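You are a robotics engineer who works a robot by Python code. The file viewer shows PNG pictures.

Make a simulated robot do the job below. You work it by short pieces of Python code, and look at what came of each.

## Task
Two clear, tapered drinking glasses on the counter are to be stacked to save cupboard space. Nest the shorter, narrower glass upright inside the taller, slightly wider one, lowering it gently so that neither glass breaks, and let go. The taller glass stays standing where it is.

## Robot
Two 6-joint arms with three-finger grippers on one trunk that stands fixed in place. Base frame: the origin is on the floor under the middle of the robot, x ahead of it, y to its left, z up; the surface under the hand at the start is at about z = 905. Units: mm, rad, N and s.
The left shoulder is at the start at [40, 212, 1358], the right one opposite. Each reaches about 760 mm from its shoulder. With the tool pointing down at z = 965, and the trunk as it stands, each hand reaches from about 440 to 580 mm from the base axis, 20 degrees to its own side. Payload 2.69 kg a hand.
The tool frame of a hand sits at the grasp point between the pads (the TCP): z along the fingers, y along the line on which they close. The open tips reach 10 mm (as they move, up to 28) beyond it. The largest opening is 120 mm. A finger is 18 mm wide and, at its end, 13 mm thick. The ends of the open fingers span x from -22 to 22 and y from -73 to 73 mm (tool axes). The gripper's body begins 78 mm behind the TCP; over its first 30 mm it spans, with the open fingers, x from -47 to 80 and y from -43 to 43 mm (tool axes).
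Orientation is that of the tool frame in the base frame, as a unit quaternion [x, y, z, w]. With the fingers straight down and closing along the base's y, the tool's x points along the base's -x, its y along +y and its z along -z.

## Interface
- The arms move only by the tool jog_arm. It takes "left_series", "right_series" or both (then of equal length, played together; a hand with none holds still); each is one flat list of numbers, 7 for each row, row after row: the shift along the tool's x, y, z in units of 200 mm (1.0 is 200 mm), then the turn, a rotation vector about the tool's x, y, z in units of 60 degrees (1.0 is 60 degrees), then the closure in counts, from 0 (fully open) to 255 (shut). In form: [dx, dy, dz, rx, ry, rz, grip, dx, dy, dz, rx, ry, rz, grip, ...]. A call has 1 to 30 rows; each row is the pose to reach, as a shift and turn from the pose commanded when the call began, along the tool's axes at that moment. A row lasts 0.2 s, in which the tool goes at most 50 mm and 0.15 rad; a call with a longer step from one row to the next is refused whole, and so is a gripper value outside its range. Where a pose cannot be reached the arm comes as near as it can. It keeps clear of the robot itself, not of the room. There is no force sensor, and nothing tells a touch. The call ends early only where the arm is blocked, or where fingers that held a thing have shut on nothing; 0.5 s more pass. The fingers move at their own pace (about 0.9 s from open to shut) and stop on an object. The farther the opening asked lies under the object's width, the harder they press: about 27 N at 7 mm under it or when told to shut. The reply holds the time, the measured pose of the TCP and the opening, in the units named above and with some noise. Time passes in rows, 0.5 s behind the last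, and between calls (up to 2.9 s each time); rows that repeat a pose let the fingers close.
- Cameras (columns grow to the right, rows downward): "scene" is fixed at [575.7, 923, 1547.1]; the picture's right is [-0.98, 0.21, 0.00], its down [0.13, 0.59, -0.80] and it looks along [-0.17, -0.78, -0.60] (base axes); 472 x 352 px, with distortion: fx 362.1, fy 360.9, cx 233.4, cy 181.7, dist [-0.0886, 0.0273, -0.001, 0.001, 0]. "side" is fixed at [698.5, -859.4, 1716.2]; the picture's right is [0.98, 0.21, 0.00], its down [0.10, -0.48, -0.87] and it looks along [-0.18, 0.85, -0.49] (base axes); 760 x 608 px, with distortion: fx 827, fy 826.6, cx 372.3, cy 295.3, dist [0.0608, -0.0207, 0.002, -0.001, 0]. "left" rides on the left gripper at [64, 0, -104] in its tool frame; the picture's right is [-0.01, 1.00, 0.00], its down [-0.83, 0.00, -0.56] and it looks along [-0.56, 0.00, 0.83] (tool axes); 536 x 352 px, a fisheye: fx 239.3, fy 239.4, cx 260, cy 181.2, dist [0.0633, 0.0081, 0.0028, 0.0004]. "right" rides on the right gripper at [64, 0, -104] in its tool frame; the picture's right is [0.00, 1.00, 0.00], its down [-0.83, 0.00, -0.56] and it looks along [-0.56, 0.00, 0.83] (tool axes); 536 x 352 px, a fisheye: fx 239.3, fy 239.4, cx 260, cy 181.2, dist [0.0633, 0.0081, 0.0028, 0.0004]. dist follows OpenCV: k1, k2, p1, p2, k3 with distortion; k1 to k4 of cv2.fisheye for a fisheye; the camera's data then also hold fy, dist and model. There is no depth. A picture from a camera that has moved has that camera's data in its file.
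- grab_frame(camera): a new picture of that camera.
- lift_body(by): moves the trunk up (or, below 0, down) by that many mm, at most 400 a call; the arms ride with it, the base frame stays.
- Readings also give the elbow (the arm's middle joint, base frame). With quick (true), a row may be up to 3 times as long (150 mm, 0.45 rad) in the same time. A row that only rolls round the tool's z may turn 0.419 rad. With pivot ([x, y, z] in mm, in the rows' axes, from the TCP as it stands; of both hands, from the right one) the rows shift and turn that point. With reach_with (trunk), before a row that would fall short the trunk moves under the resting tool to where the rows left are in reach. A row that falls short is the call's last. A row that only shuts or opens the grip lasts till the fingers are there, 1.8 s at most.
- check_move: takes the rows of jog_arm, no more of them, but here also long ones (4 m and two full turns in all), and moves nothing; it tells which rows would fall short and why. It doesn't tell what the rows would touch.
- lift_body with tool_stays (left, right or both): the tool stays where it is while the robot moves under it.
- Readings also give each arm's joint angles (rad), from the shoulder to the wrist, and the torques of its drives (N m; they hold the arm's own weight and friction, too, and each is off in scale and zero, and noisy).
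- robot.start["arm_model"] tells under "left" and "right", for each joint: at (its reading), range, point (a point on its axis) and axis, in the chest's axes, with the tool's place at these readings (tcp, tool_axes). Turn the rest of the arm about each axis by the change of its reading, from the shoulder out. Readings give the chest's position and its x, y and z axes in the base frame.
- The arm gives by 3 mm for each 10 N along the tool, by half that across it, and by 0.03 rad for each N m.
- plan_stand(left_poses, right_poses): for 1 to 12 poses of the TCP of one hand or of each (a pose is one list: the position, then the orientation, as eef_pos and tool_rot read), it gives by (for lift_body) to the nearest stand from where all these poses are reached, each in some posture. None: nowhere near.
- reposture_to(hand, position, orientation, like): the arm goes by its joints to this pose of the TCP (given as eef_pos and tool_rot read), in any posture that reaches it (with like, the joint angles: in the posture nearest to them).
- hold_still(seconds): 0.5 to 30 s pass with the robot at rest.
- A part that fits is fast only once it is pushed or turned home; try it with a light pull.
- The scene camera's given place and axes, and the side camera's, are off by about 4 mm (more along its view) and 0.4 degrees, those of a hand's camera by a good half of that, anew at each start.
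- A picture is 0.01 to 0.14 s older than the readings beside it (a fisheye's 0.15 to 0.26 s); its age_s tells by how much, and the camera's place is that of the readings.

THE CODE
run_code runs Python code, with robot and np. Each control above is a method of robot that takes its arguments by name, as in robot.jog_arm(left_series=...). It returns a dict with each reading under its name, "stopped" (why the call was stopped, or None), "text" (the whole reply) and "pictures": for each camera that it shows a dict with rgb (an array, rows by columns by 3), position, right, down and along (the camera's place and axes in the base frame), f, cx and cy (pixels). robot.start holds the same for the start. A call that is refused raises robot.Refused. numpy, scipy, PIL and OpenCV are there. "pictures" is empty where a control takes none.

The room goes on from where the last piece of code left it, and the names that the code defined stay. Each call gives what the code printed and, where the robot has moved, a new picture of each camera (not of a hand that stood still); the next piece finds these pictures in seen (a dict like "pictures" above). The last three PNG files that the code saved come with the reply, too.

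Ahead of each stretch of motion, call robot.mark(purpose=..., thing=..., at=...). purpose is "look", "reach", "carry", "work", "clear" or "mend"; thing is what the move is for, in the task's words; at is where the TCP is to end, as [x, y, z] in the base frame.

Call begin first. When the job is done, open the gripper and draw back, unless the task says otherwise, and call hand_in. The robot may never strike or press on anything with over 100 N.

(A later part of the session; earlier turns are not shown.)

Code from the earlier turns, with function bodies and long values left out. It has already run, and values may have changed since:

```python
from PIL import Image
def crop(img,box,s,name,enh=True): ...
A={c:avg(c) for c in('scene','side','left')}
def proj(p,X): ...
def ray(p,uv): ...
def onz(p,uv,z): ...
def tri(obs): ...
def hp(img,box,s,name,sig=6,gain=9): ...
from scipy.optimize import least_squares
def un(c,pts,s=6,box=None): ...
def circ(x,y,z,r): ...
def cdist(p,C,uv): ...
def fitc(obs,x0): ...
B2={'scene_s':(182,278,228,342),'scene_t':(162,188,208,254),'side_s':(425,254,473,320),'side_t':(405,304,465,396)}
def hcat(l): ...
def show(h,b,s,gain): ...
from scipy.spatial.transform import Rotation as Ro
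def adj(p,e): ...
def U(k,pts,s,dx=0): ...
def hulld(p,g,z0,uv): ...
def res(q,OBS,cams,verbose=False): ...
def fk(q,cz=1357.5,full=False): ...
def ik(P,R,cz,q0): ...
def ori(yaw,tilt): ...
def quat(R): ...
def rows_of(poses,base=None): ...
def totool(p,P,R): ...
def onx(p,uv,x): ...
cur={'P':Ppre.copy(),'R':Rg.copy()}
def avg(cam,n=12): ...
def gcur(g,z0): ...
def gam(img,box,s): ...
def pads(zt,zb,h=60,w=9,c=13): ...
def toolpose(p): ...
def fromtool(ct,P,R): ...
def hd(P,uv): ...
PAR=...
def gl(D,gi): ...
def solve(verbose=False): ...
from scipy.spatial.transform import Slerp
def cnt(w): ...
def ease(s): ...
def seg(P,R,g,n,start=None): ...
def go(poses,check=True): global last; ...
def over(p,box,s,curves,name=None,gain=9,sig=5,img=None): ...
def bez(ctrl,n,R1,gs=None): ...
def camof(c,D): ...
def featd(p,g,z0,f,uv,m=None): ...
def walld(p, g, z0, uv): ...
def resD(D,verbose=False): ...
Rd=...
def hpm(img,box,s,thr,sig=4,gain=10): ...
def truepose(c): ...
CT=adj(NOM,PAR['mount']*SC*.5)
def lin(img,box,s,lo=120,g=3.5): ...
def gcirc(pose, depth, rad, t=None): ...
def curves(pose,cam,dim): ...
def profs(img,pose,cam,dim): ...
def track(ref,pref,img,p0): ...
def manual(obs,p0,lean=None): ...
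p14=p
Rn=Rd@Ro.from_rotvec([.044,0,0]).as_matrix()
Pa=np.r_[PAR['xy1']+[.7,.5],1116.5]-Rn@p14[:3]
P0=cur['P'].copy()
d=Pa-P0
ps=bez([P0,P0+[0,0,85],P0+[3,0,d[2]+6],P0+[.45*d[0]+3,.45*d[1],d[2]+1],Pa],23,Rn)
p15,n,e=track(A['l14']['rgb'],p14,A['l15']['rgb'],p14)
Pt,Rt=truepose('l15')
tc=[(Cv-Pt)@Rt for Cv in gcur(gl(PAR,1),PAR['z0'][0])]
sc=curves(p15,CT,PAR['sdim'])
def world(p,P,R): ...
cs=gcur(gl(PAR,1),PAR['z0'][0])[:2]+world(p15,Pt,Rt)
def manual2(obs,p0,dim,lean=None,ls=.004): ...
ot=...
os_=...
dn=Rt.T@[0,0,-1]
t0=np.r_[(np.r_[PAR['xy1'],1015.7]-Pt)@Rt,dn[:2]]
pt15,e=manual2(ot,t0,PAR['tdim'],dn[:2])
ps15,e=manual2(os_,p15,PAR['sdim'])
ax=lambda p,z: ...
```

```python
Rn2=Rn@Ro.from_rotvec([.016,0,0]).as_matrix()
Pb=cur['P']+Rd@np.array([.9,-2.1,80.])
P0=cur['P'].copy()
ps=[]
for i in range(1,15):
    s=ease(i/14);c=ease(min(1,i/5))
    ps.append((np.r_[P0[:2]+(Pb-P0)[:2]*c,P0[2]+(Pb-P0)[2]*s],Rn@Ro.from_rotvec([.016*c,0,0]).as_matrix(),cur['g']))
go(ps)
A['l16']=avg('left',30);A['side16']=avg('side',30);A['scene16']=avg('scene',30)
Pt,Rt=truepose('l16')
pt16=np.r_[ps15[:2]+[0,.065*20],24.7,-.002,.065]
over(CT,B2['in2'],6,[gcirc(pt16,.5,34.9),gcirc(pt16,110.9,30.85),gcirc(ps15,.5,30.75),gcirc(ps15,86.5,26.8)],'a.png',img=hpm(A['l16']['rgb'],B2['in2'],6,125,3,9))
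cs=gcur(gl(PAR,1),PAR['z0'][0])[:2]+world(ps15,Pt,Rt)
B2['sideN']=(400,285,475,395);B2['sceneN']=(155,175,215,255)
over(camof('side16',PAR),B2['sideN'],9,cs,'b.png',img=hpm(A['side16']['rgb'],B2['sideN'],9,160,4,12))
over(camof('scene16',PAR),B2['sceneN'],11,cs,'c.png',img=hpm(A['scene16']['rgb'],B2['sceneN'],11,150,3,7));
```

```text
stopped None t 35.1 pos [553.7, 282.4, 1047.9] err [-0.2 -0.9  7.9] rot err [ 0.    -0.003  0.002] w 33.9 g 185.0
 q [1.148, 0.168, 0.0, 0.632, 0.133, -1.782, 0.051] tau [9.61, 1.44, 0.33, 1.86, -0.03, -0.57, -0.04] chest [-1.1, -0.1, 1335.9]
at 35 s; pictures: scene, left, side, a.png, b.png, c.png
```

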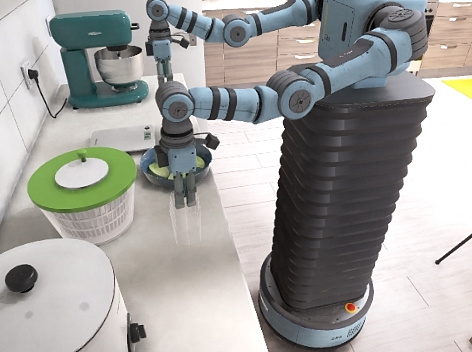

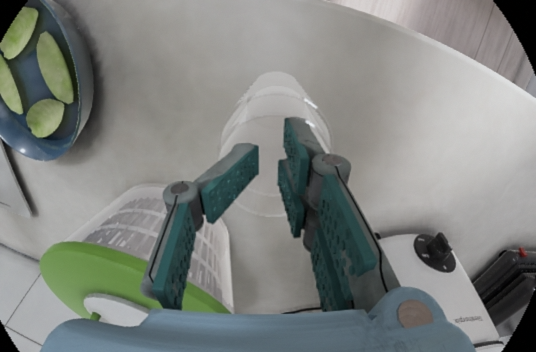

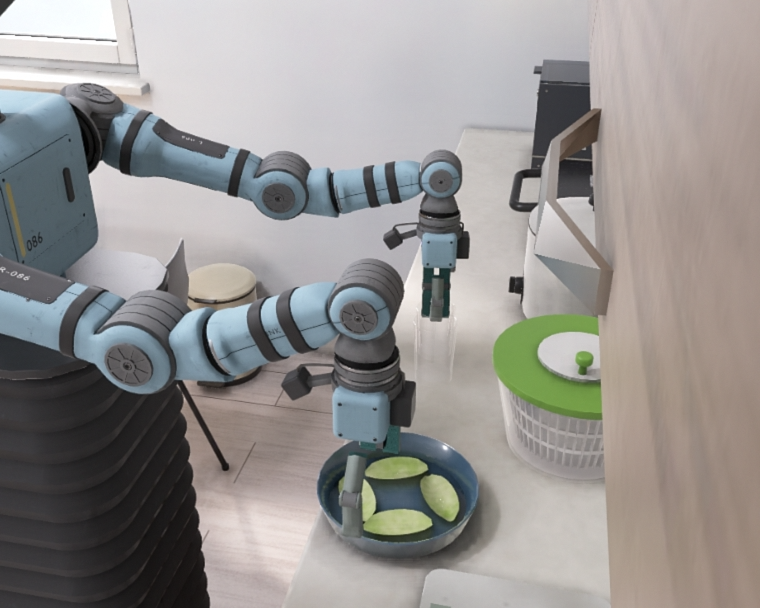

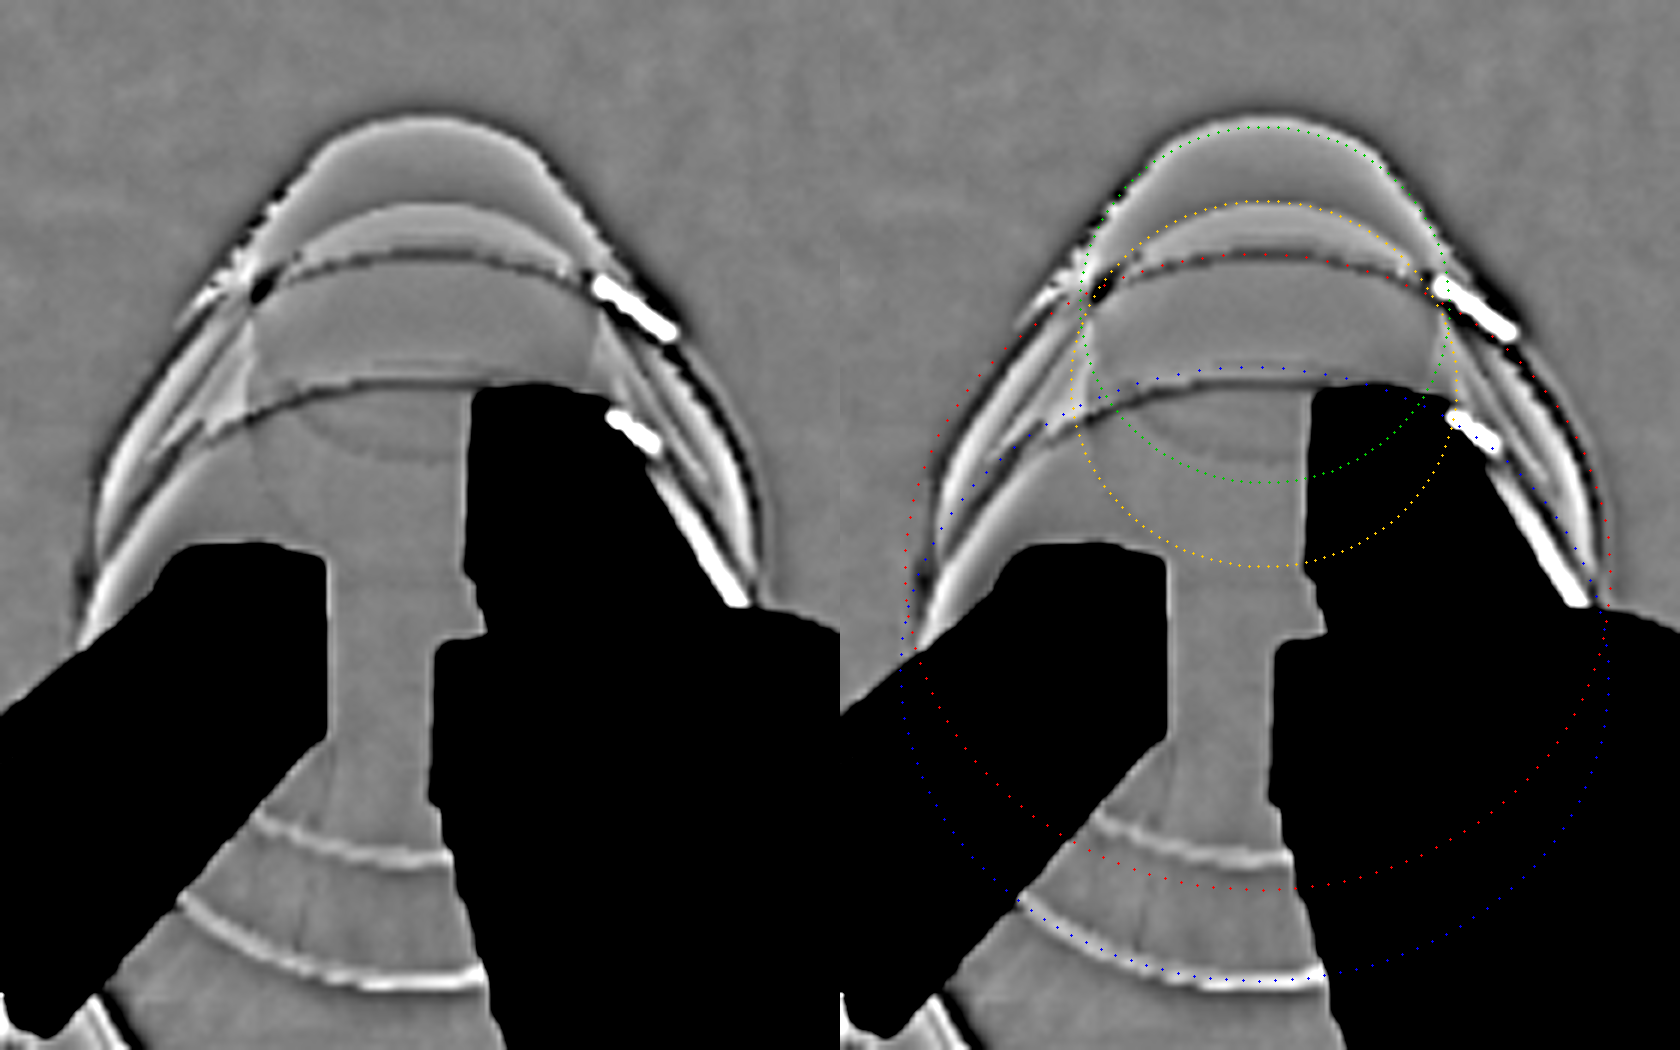

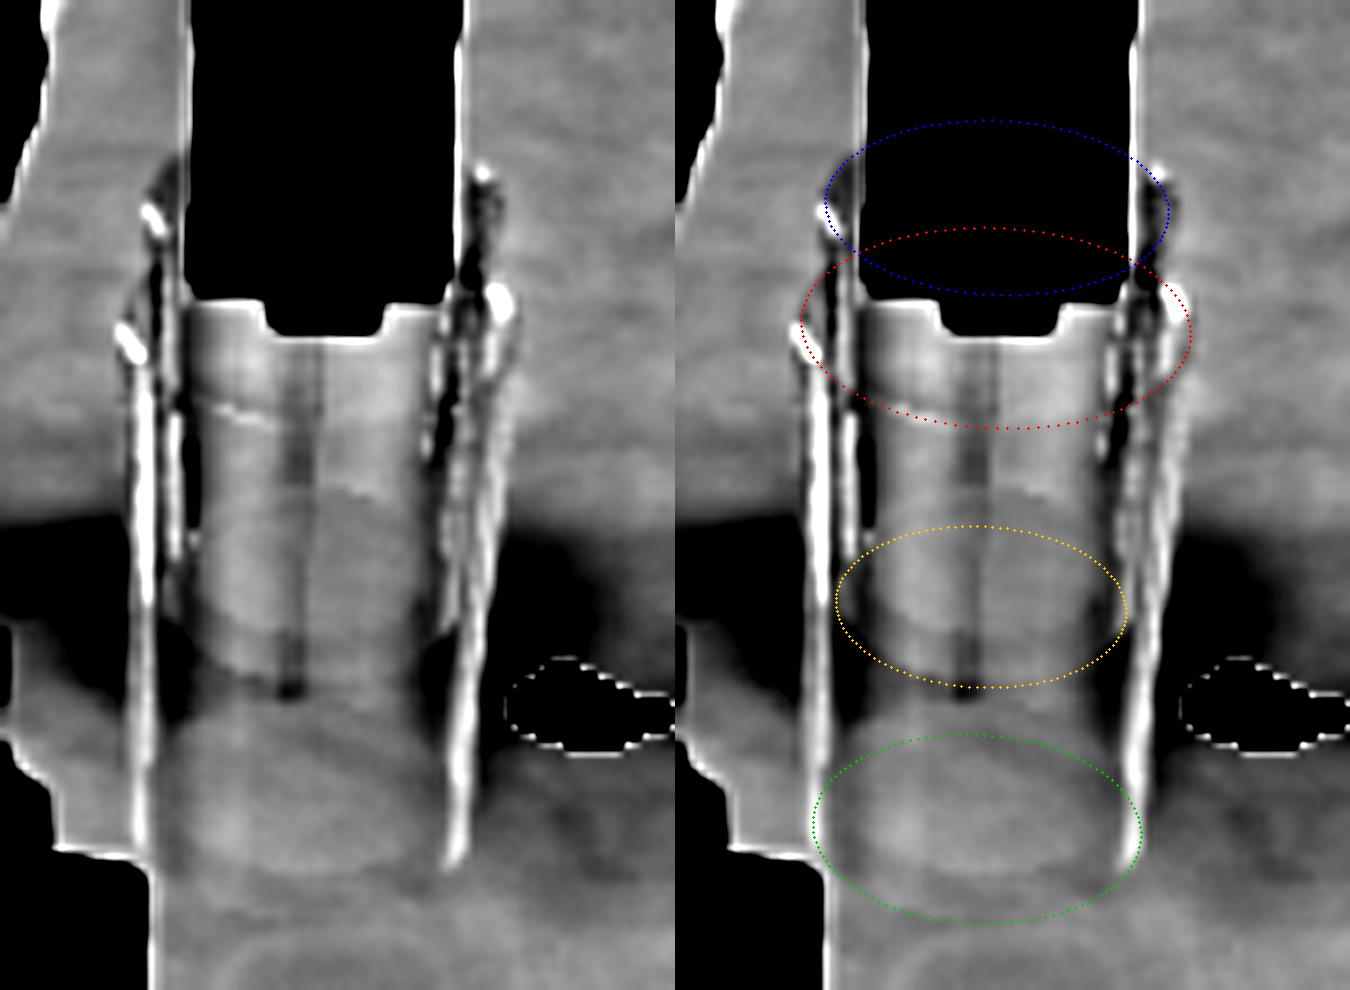

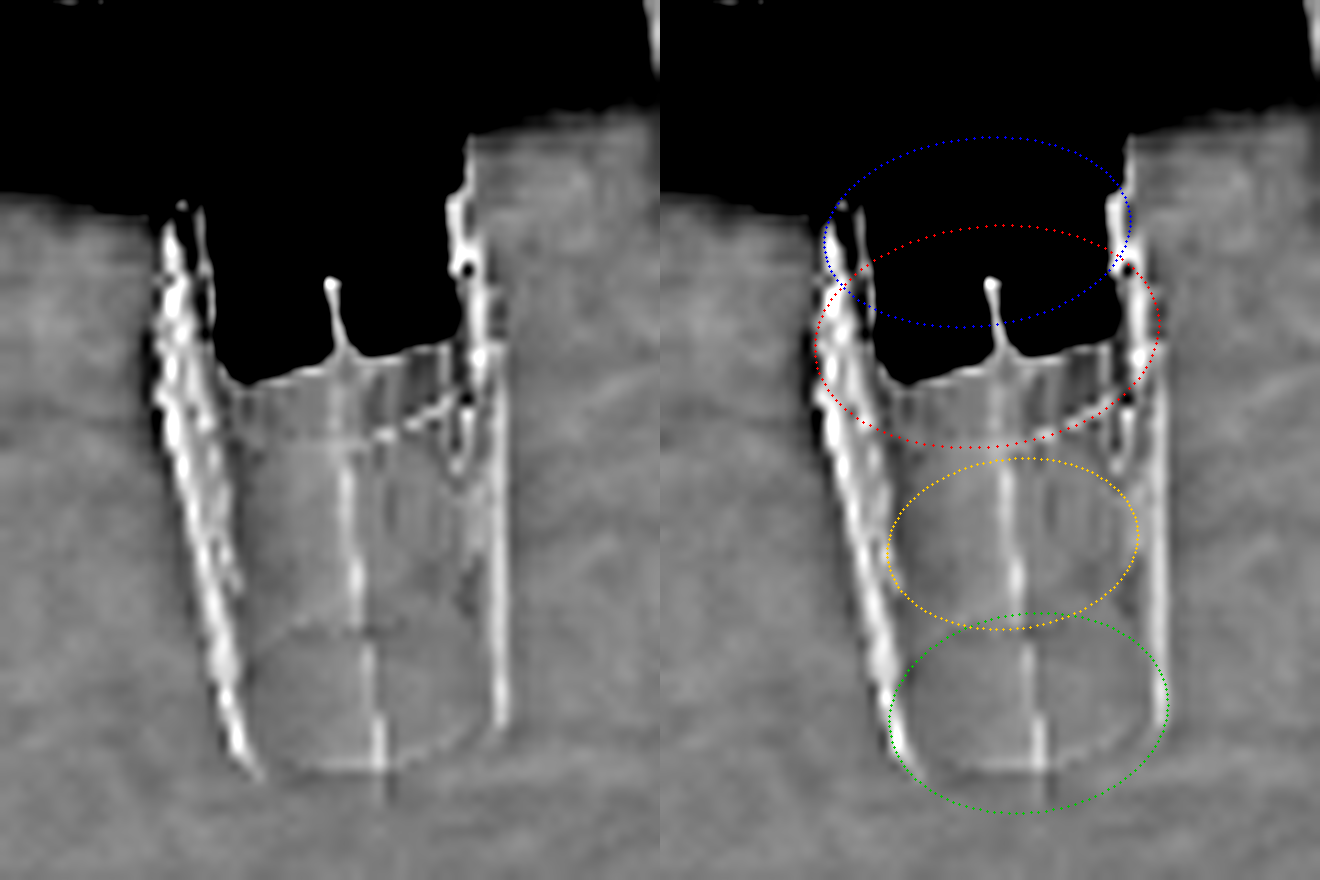

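```python
ot={'rim':U('in2',[(210,310),(262,285),(330,260),(420,249),(500,255),(600,285),(668,330),(730,410),(762,500),(768,580),(95,470),(82,560),(140,385),(265,822),(330,847),(400,860),(440,858)],6),
'floor':U('in2',[(305,415),(350,447),(420,461)],6),'bot':U('in2',[(315,155),(360,125),(425,113),(490,127),(540,155)],6)}
os_={'bot':U('in2',[(310,240),(360,212),(425,202),(490,211),(545,240)],6),'rim':U('in2',[(195,440),(265,403),(330,380),(420,371),(500,372),(617,417),(652,440),(190,902),(280,955),(350,978),(420,985),(470,979),(135,497)],6),'floor':U('in2',[(247,420),(260,475),(295,530)],6)}
dn=Rt.T@[0,0,-1];print(dn)
pt16,e=manual2(ot,pt16,PAR['tdim']);print('tall',pt16.round(3),e)
ps16,e=manual2(os_,ps15,PAR['sdim']);print('small',ps16.round(3),e,'before',ps15.round(3))
print(track(A['l15']['rgb'],ps15,A['l16']['rgb'],ps16))
for z in(4,30,90):print(z,(ax(pt16,z)-ax(ps16,z)).round(2))
bx=(135,95,390,320)
a=gam(A['l15']['rgb'],bx,4);b=gam(A['l16']['rgb'],bx,4)
Image.fromarray(np.dstack([a[...,1],b[...,1],b[...,1]])).save('a.png')
Image.fromarray(hcat([crop(A[k]['rgb'],(405,290,470,395),8,'b.png',False) for k in('side2','side15','side16')])).save('b.png')
Image.fromarray(hcat([lin(A[k]['rgb'],(405,290,470,395),8,160,4) for k in('side13','side15','side16')])).save('b.png')
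```

```text
[0.00124331 0.05989204 0.99820409]
tall [-0.594  9.628 29.808  0.015  0.066] [ 0.6 -0.3 -0.4 -0.6 -0.4  0.5  0.8  0.3 -0.1  0.1  0.4  0.5 -0.  -0.1  0.   0.2 -0.3 -0.3 -0.4 -1.3 -0.4  0.1 -0.1 -0.8 -0.9]
small [-0.362  8.13   4.287  0.002  0.064] [ 0.1  0.3 -0.   0.  -0.2  0.2 -0.3 -0.1 -0.4  0.5  0.  -0.1 -0.3 -0.   0.4  0.3 -0.4  0.2 -0.5 -0.2  0.4] before [-0.399  7.088  4.717  0.003  0.067]
(array([ 0.51621504, 10.27101221,  5.74616548, -0.00932914,  0.04119303]), 92, 1.4003814458847046)
4 [-0.63 -0.18]
30 [-0.29 -0.14]
90 [ 0.49 -0.04]
at 35 s; pictures: a.png, b.png
```

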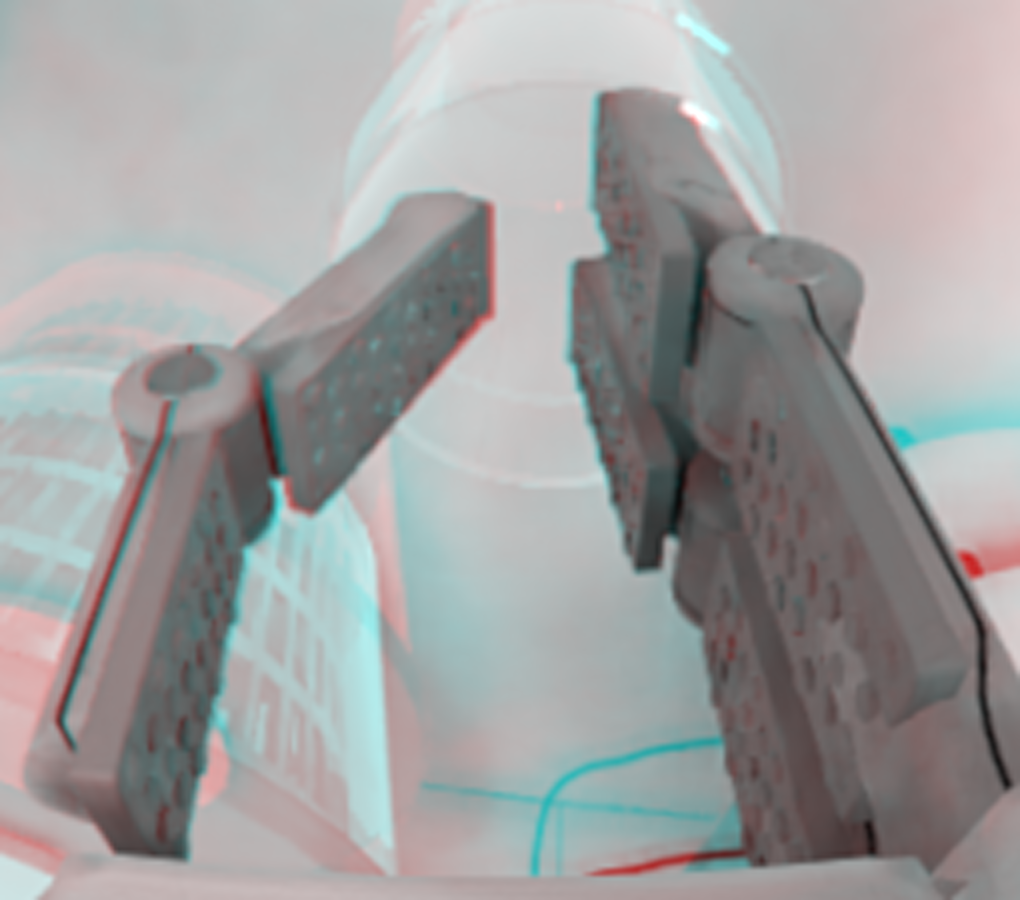

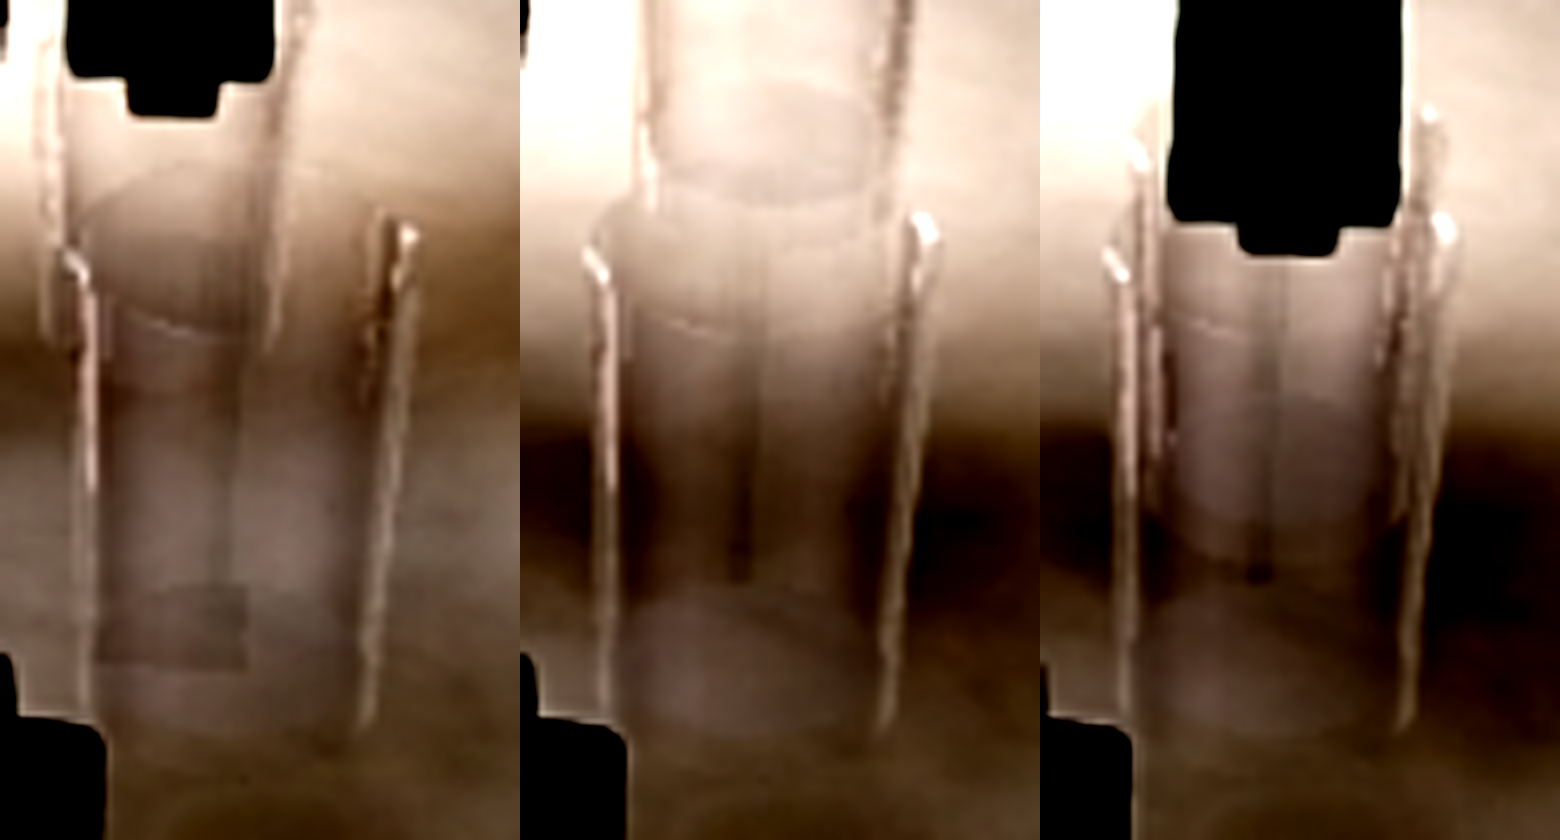

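```python
Pc=cur['P']+Rd@np.array([0,-1.,-6.5])
robot.mark(purpose='carry',thing='the shorter glass',at=Pc.tolist())
go(seg(Pc,cur['R'],cur['g'],3))
A['l17']=avg('left',30);A['side17']=avg('side',30);A['scene17']=avg('scene',30)
Image.fromarray(hcat([hpm(A[k]['rgb'],B2['in2'],6,125,3,9) for k in('l16','l17')])).save('a.png')
Image.fromarray(hcat([hpm(A[k]['rgb'],B2['sideN'],9,140,2.5,12) for k in('side16','side17')])).save('b.png')
```

```text
stopped None t 36.0 pos [554.6, 281.3, 1047.9] err [ 0.5 -1.   1.4] rot err [ 0.    -0.003  0.002] w 32.9 g 185.0
 q [1.138, 0.166, 0.0, 0.658, 0.134, -1.798, 0.056] tau [17.19, 1.16, 0.3, 5.83, 0.15, -0.08, 0.0] chest [0.6, -0.3, 1336.1]
at 36 s; pictures: scene, side, a.png, b.png
```

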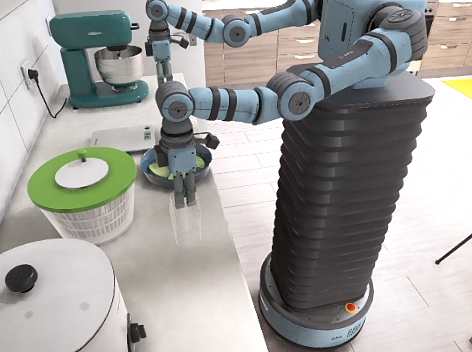

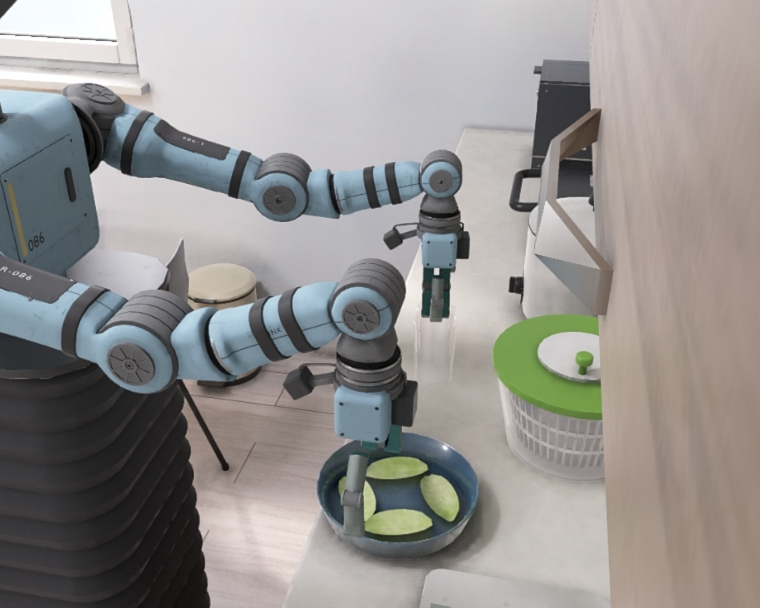

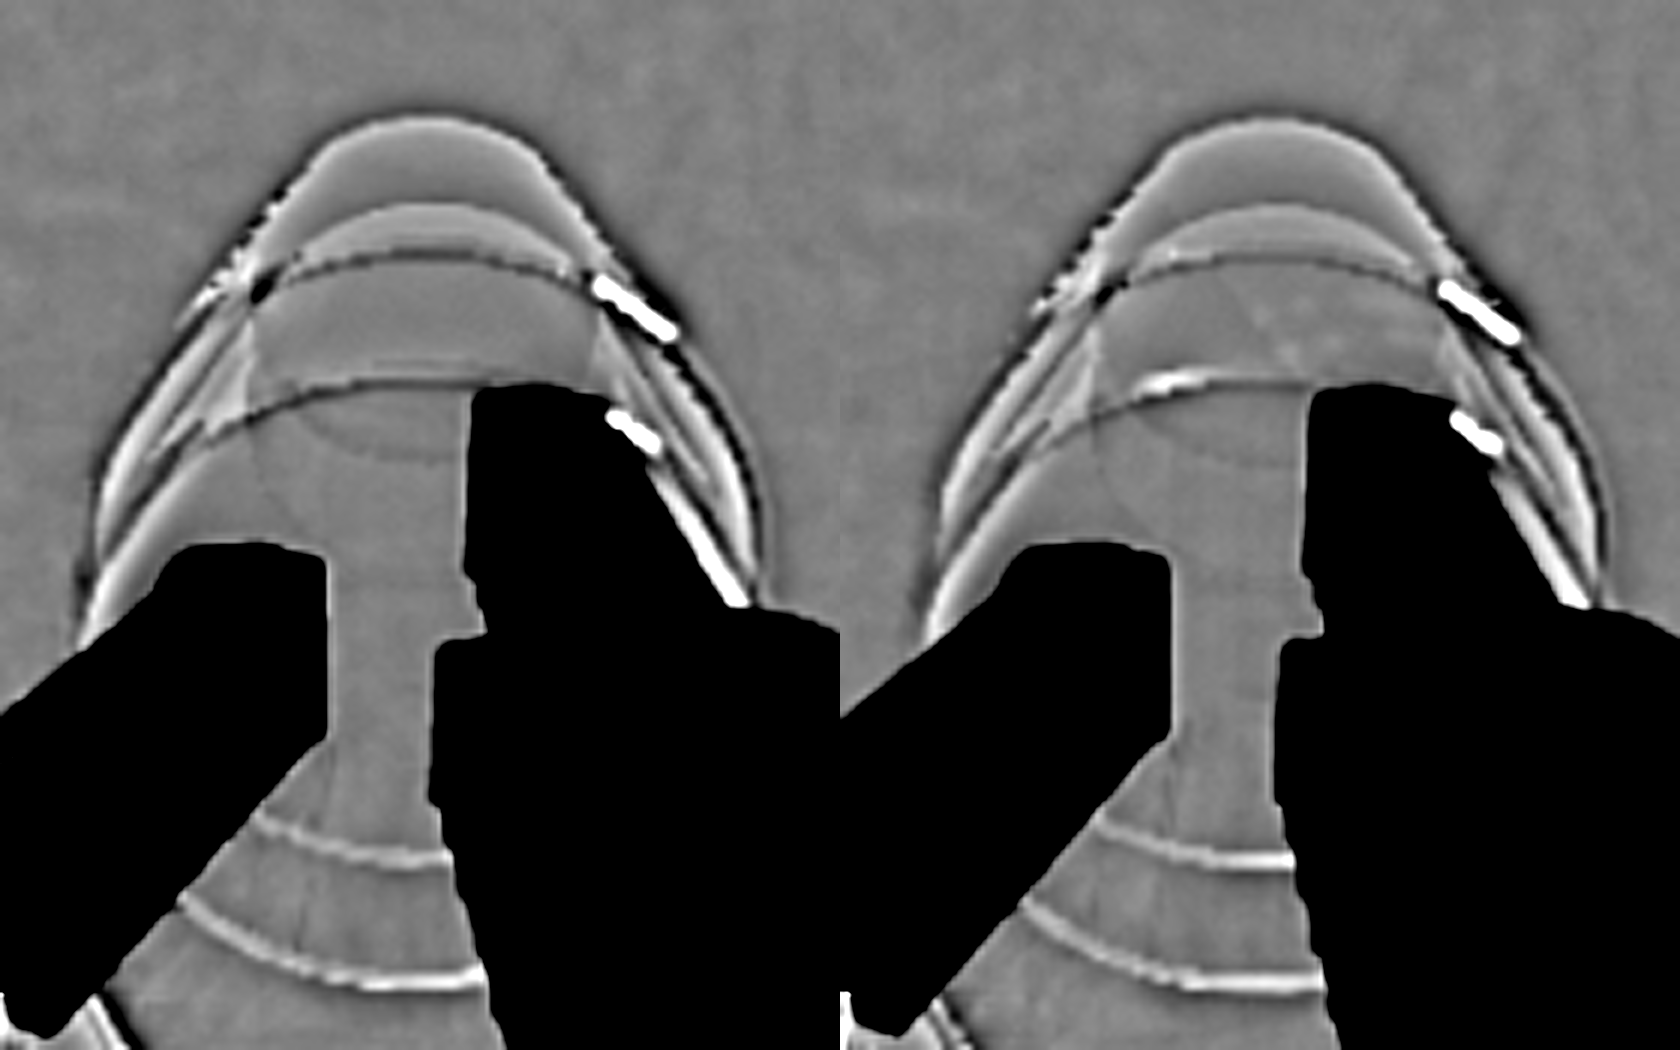

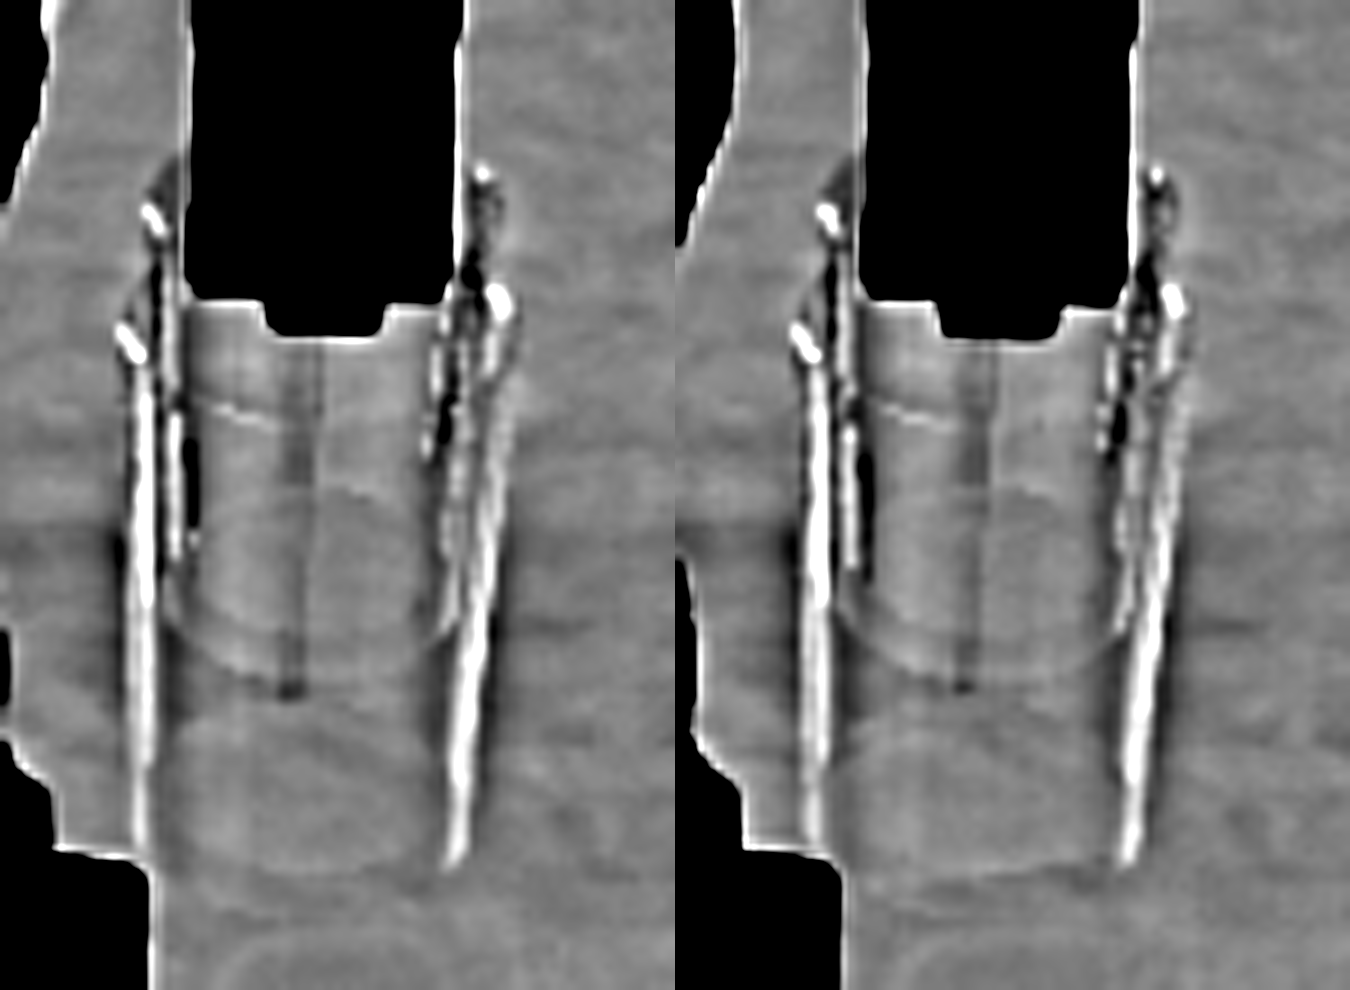

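```python
Pc=cur['P'].copy();Rc=cur['R']
robot.mark(purpose='clear',thing='the nested glasses',at=[490,285,1130])
go([(Pc+Rd@np.array([-.3,dy,.3]),Rc,cnt(w)) for w,dy in((33,1.2),(29.5,2.2),(26,3.),(22,3.5),(17,3.6),(11,3.6),(3,3.6))])
A['l18']=avg('left',20);A['side18']=avg('side',30);A['scene18']=avg('scene',20)
Image.fromarray(hcat([hpm(A[k]['rgb'],B2['in2'],6,125,3,9) for k in('l17','l18')])).save('a.png')
Image.fromarray(hcat([hpm(A[k]['rgb'],B2['sideN'],9,140,2.5,12) for k in('side17','side18')])).save('b.png')
```

```text
stopped None t 43.2 pos [554.1, 285.7, 1047.2] err [ 0.3 -0.2  1. ] rot err [-0.003  0.009  0.001] w 2.3 g 249.0
 q [1.162, 0.173, 0.0, 0.611, 0.134, -1.784, 0.044] tau [16.0, 1.7, 0.39, 4.84, 0.07, 0.0, -0.03] chest [0.2, -0.4, 1336.2]
at 43 s; pictures: scene, left, side, a.png, b.png
```

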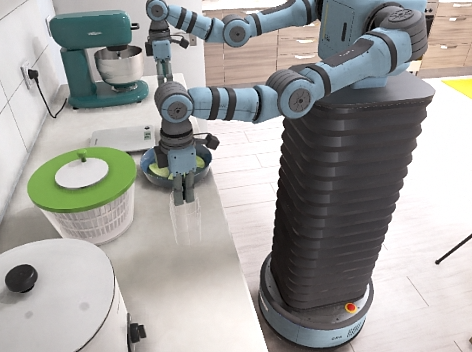

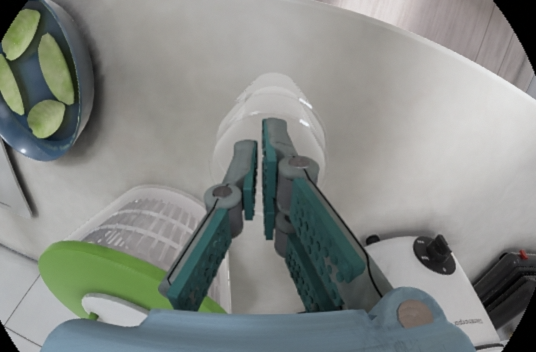

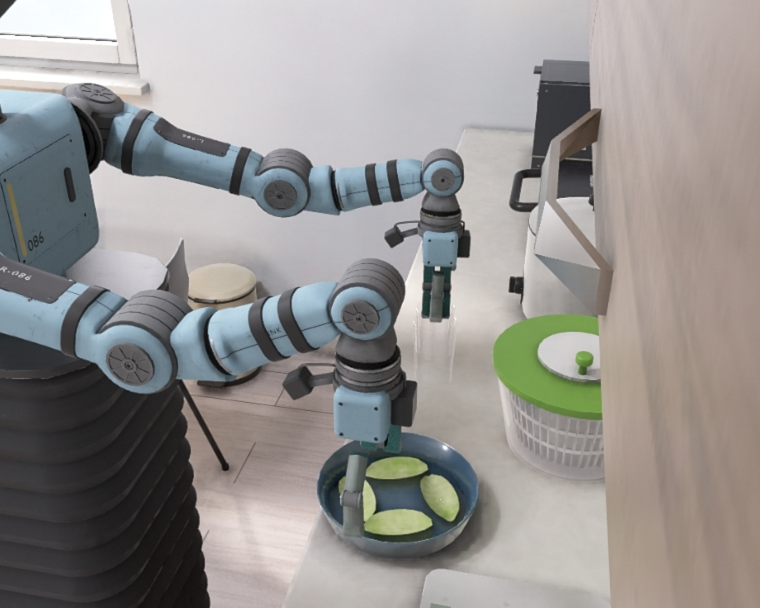

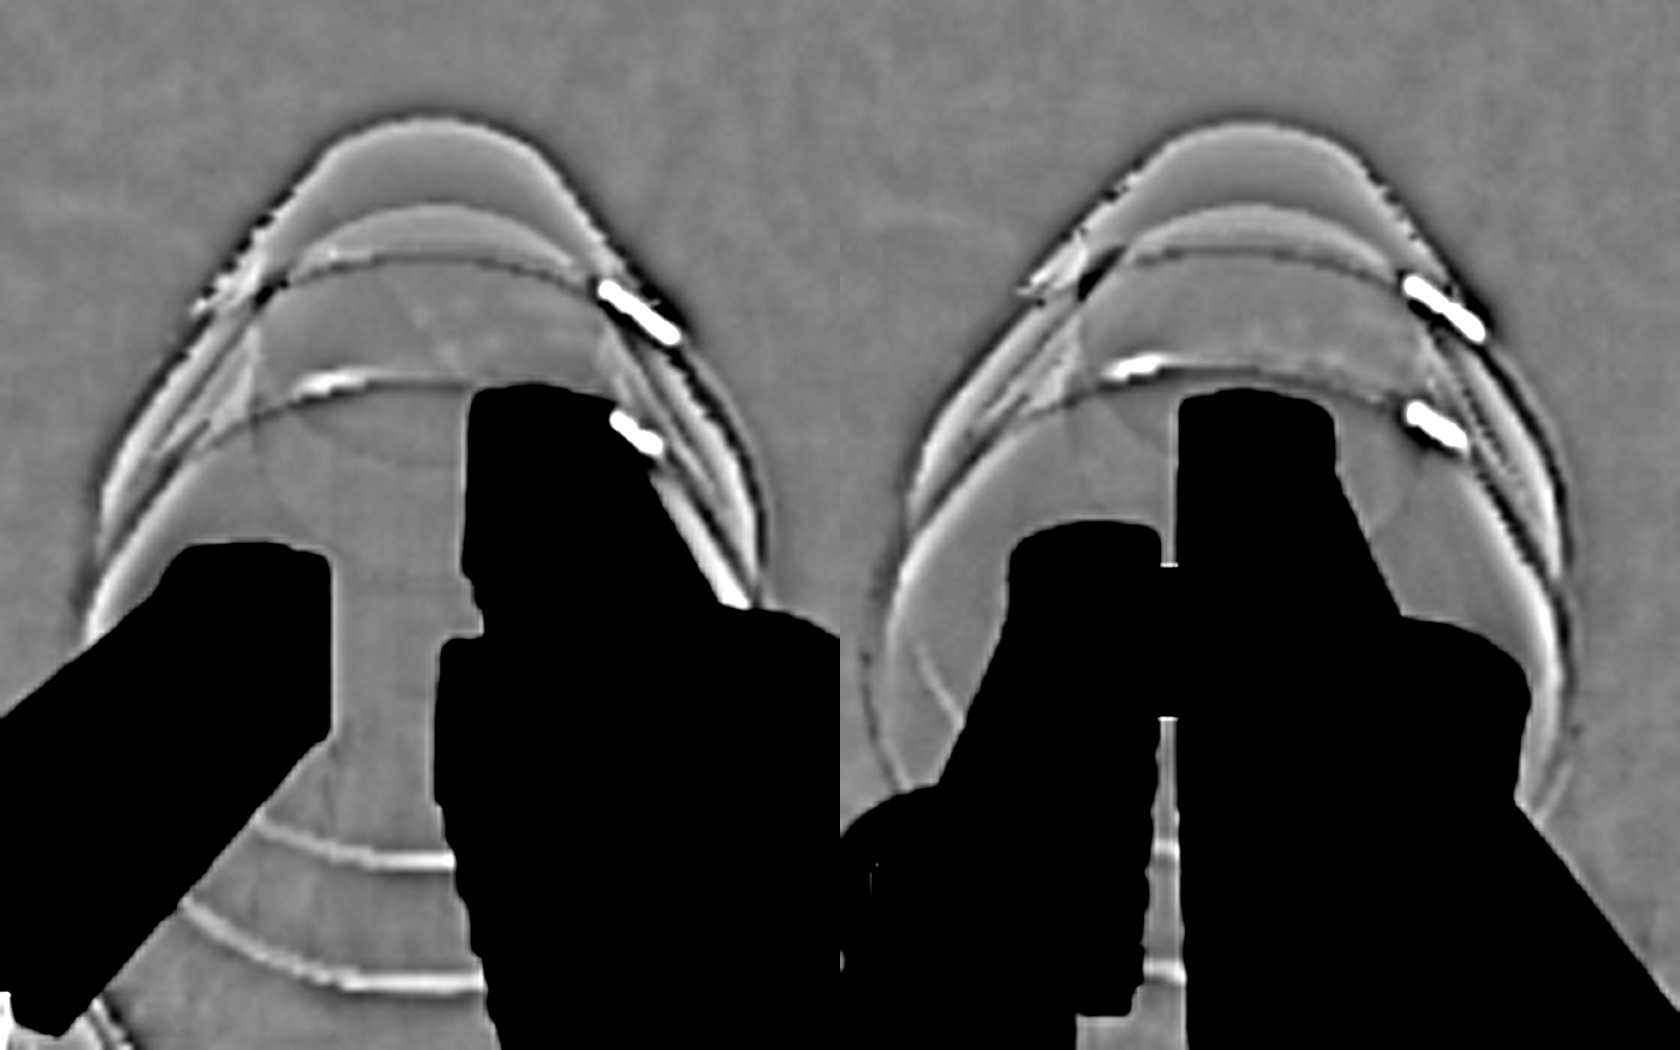

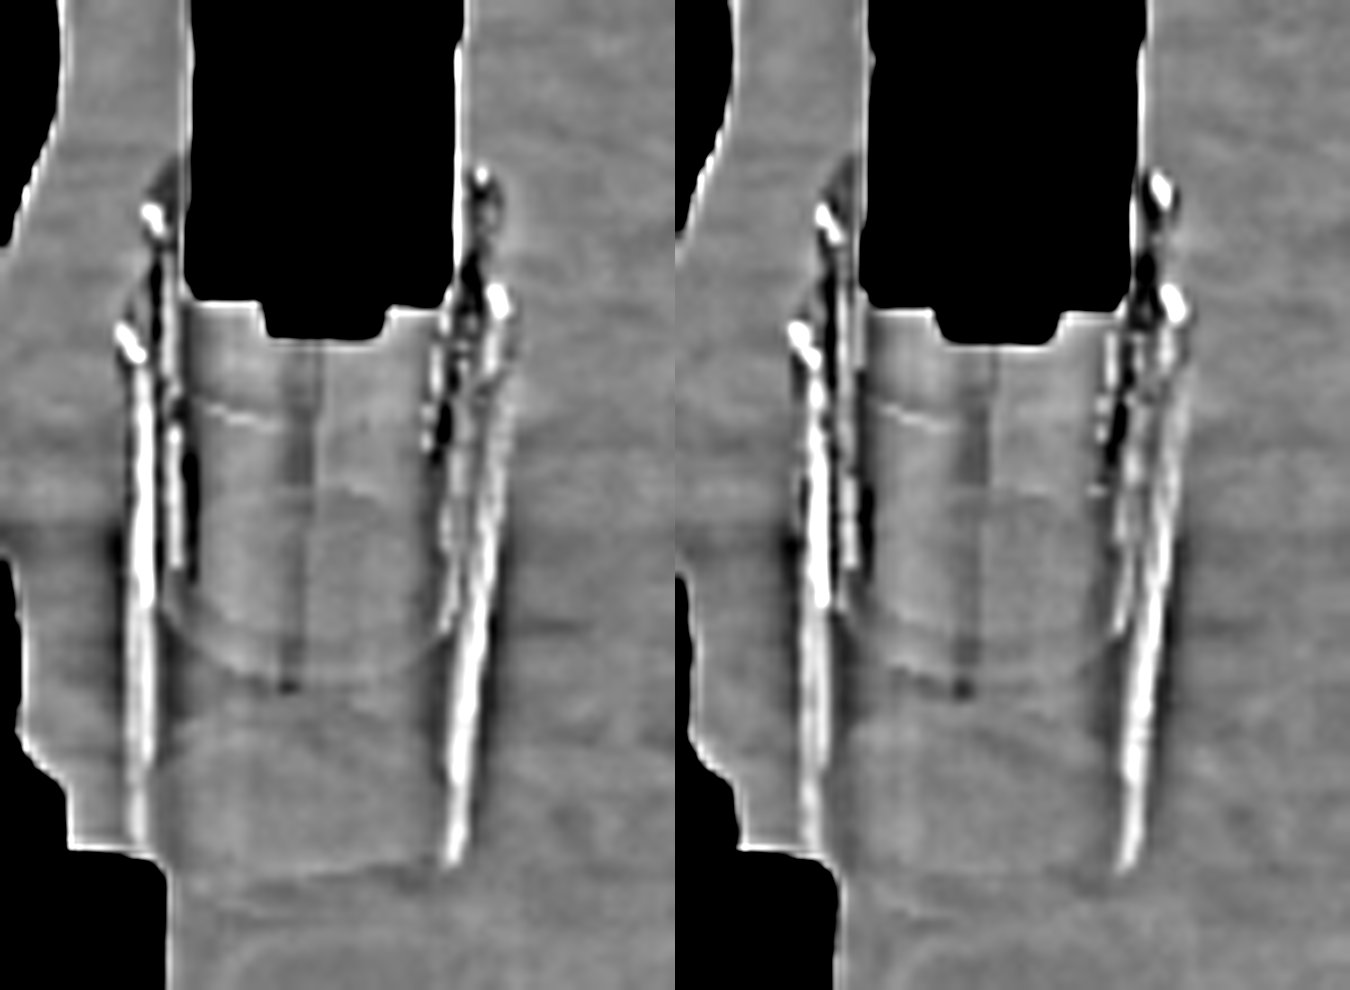

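```python
P0=cur['P'].copy();done=False
for Pe,t in (([505,290,1135],32),([520,290,1135],32),([535,288,1130],25),([554,286,1125],0)):
    Re=ori(10,t);n=14
    ps=bez([P0,P0+[0,0,60],P0+[0,0,80],Pe],n,Re)
    sl=Slerp([0,1],Ro.from_matrix([cur['R'],Re]));out=[]
    for i,(P,R,g) in enumerate(ps):
        s=np.clip((ease((i+1)/n)-.3)/.7,0,1)
        out.append((P,sl(s).as_matrix(),cur['g'] if P[2]<P0[2]+48 else 0))
    tx=robot.check_move(left_series=rows_of(out))['text'];print(Pe,t,tx[:120])
    if 'every row' in tx:
        print([tuple((p[0]-P0).round().astype(int).tolist()) for p in out])
        robot.mark(purpose='clear',thing='the nested glasses',at=[float(v) for v in Pe])
        go(out);break
A['l19']=avg('left',20);A['side19']=avg('side',30);A['scene19']=avg('scene',30)
g1=gl(PAR,1);z0=PAR['z0'][0]
cs=gcur(g1,z0)[:2]+gcur(np.r_[g1[:2],PAR['sdim']],z0+49.7)[:2]
over(camof('side19',PAR),B2['sideN'],9,cs,'a.png',img=hpm(A['side19']['rgb'],B2['sideN'],9,140,3,11))
over(camof('scene19',PAR),B2['sceneN'],11,cs,'b.png',img=lin(A['scene19']['rgb'],B2['sceneN'],11,60,1.5))
over(camof('l19',PAR),(190,0,330,150),6,cs,'c.png',gain=8);
```

```text
[505, 290, 1135] 32 left hand would fall short: row 8, 9, 10, 11, 12, 13, 14 (row 8: joint 5 at its end (1 is at the shoulder); short by 10.
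[520, 290, 1135] 32 left hand would fall short: row 10 (row 10: joint 5 at its end (1 is at the shoulder); short by 12.0 mm and 0.07 rad; an
[535, 288, 1130] 25 left hand would fall short: row 11, 12, 13, 14 (row 11: joint 5 at its end (1 is at the shoulder); short by 7.0 mm and 0
[554, 286, 1125] 0 every row is in reach
[(0, 0, 1), (0, 0, 4), (0, 0, 9), (0, 0, 15), (0, 0, 22), (0, 0, 31), (0, 0, 39), (0, 0, 48), (0, 0, 57), (0, 0, 64), (0, 0, 70), (0, 0, 75), (0, 0, 78), (0, 0, 79)]
stopped None t 46.4 pos [553.7, 285.4, 1127.3] err [-0.3 -0.6  2.3] rot err [-0.002 -0.     0.002] w 119.9 g 0
 q [1.274, 0.15, 0.0, 0.703, 0.051, -1.979, 0.054] tau [15.93, 1.39, 0.36, 4.96, -0.06, 0.0, -0.05] chest [0.2, -0.6, 1336.2]
at 46 s; pictures: scene, left, side, a.png, b.png, c.png
```

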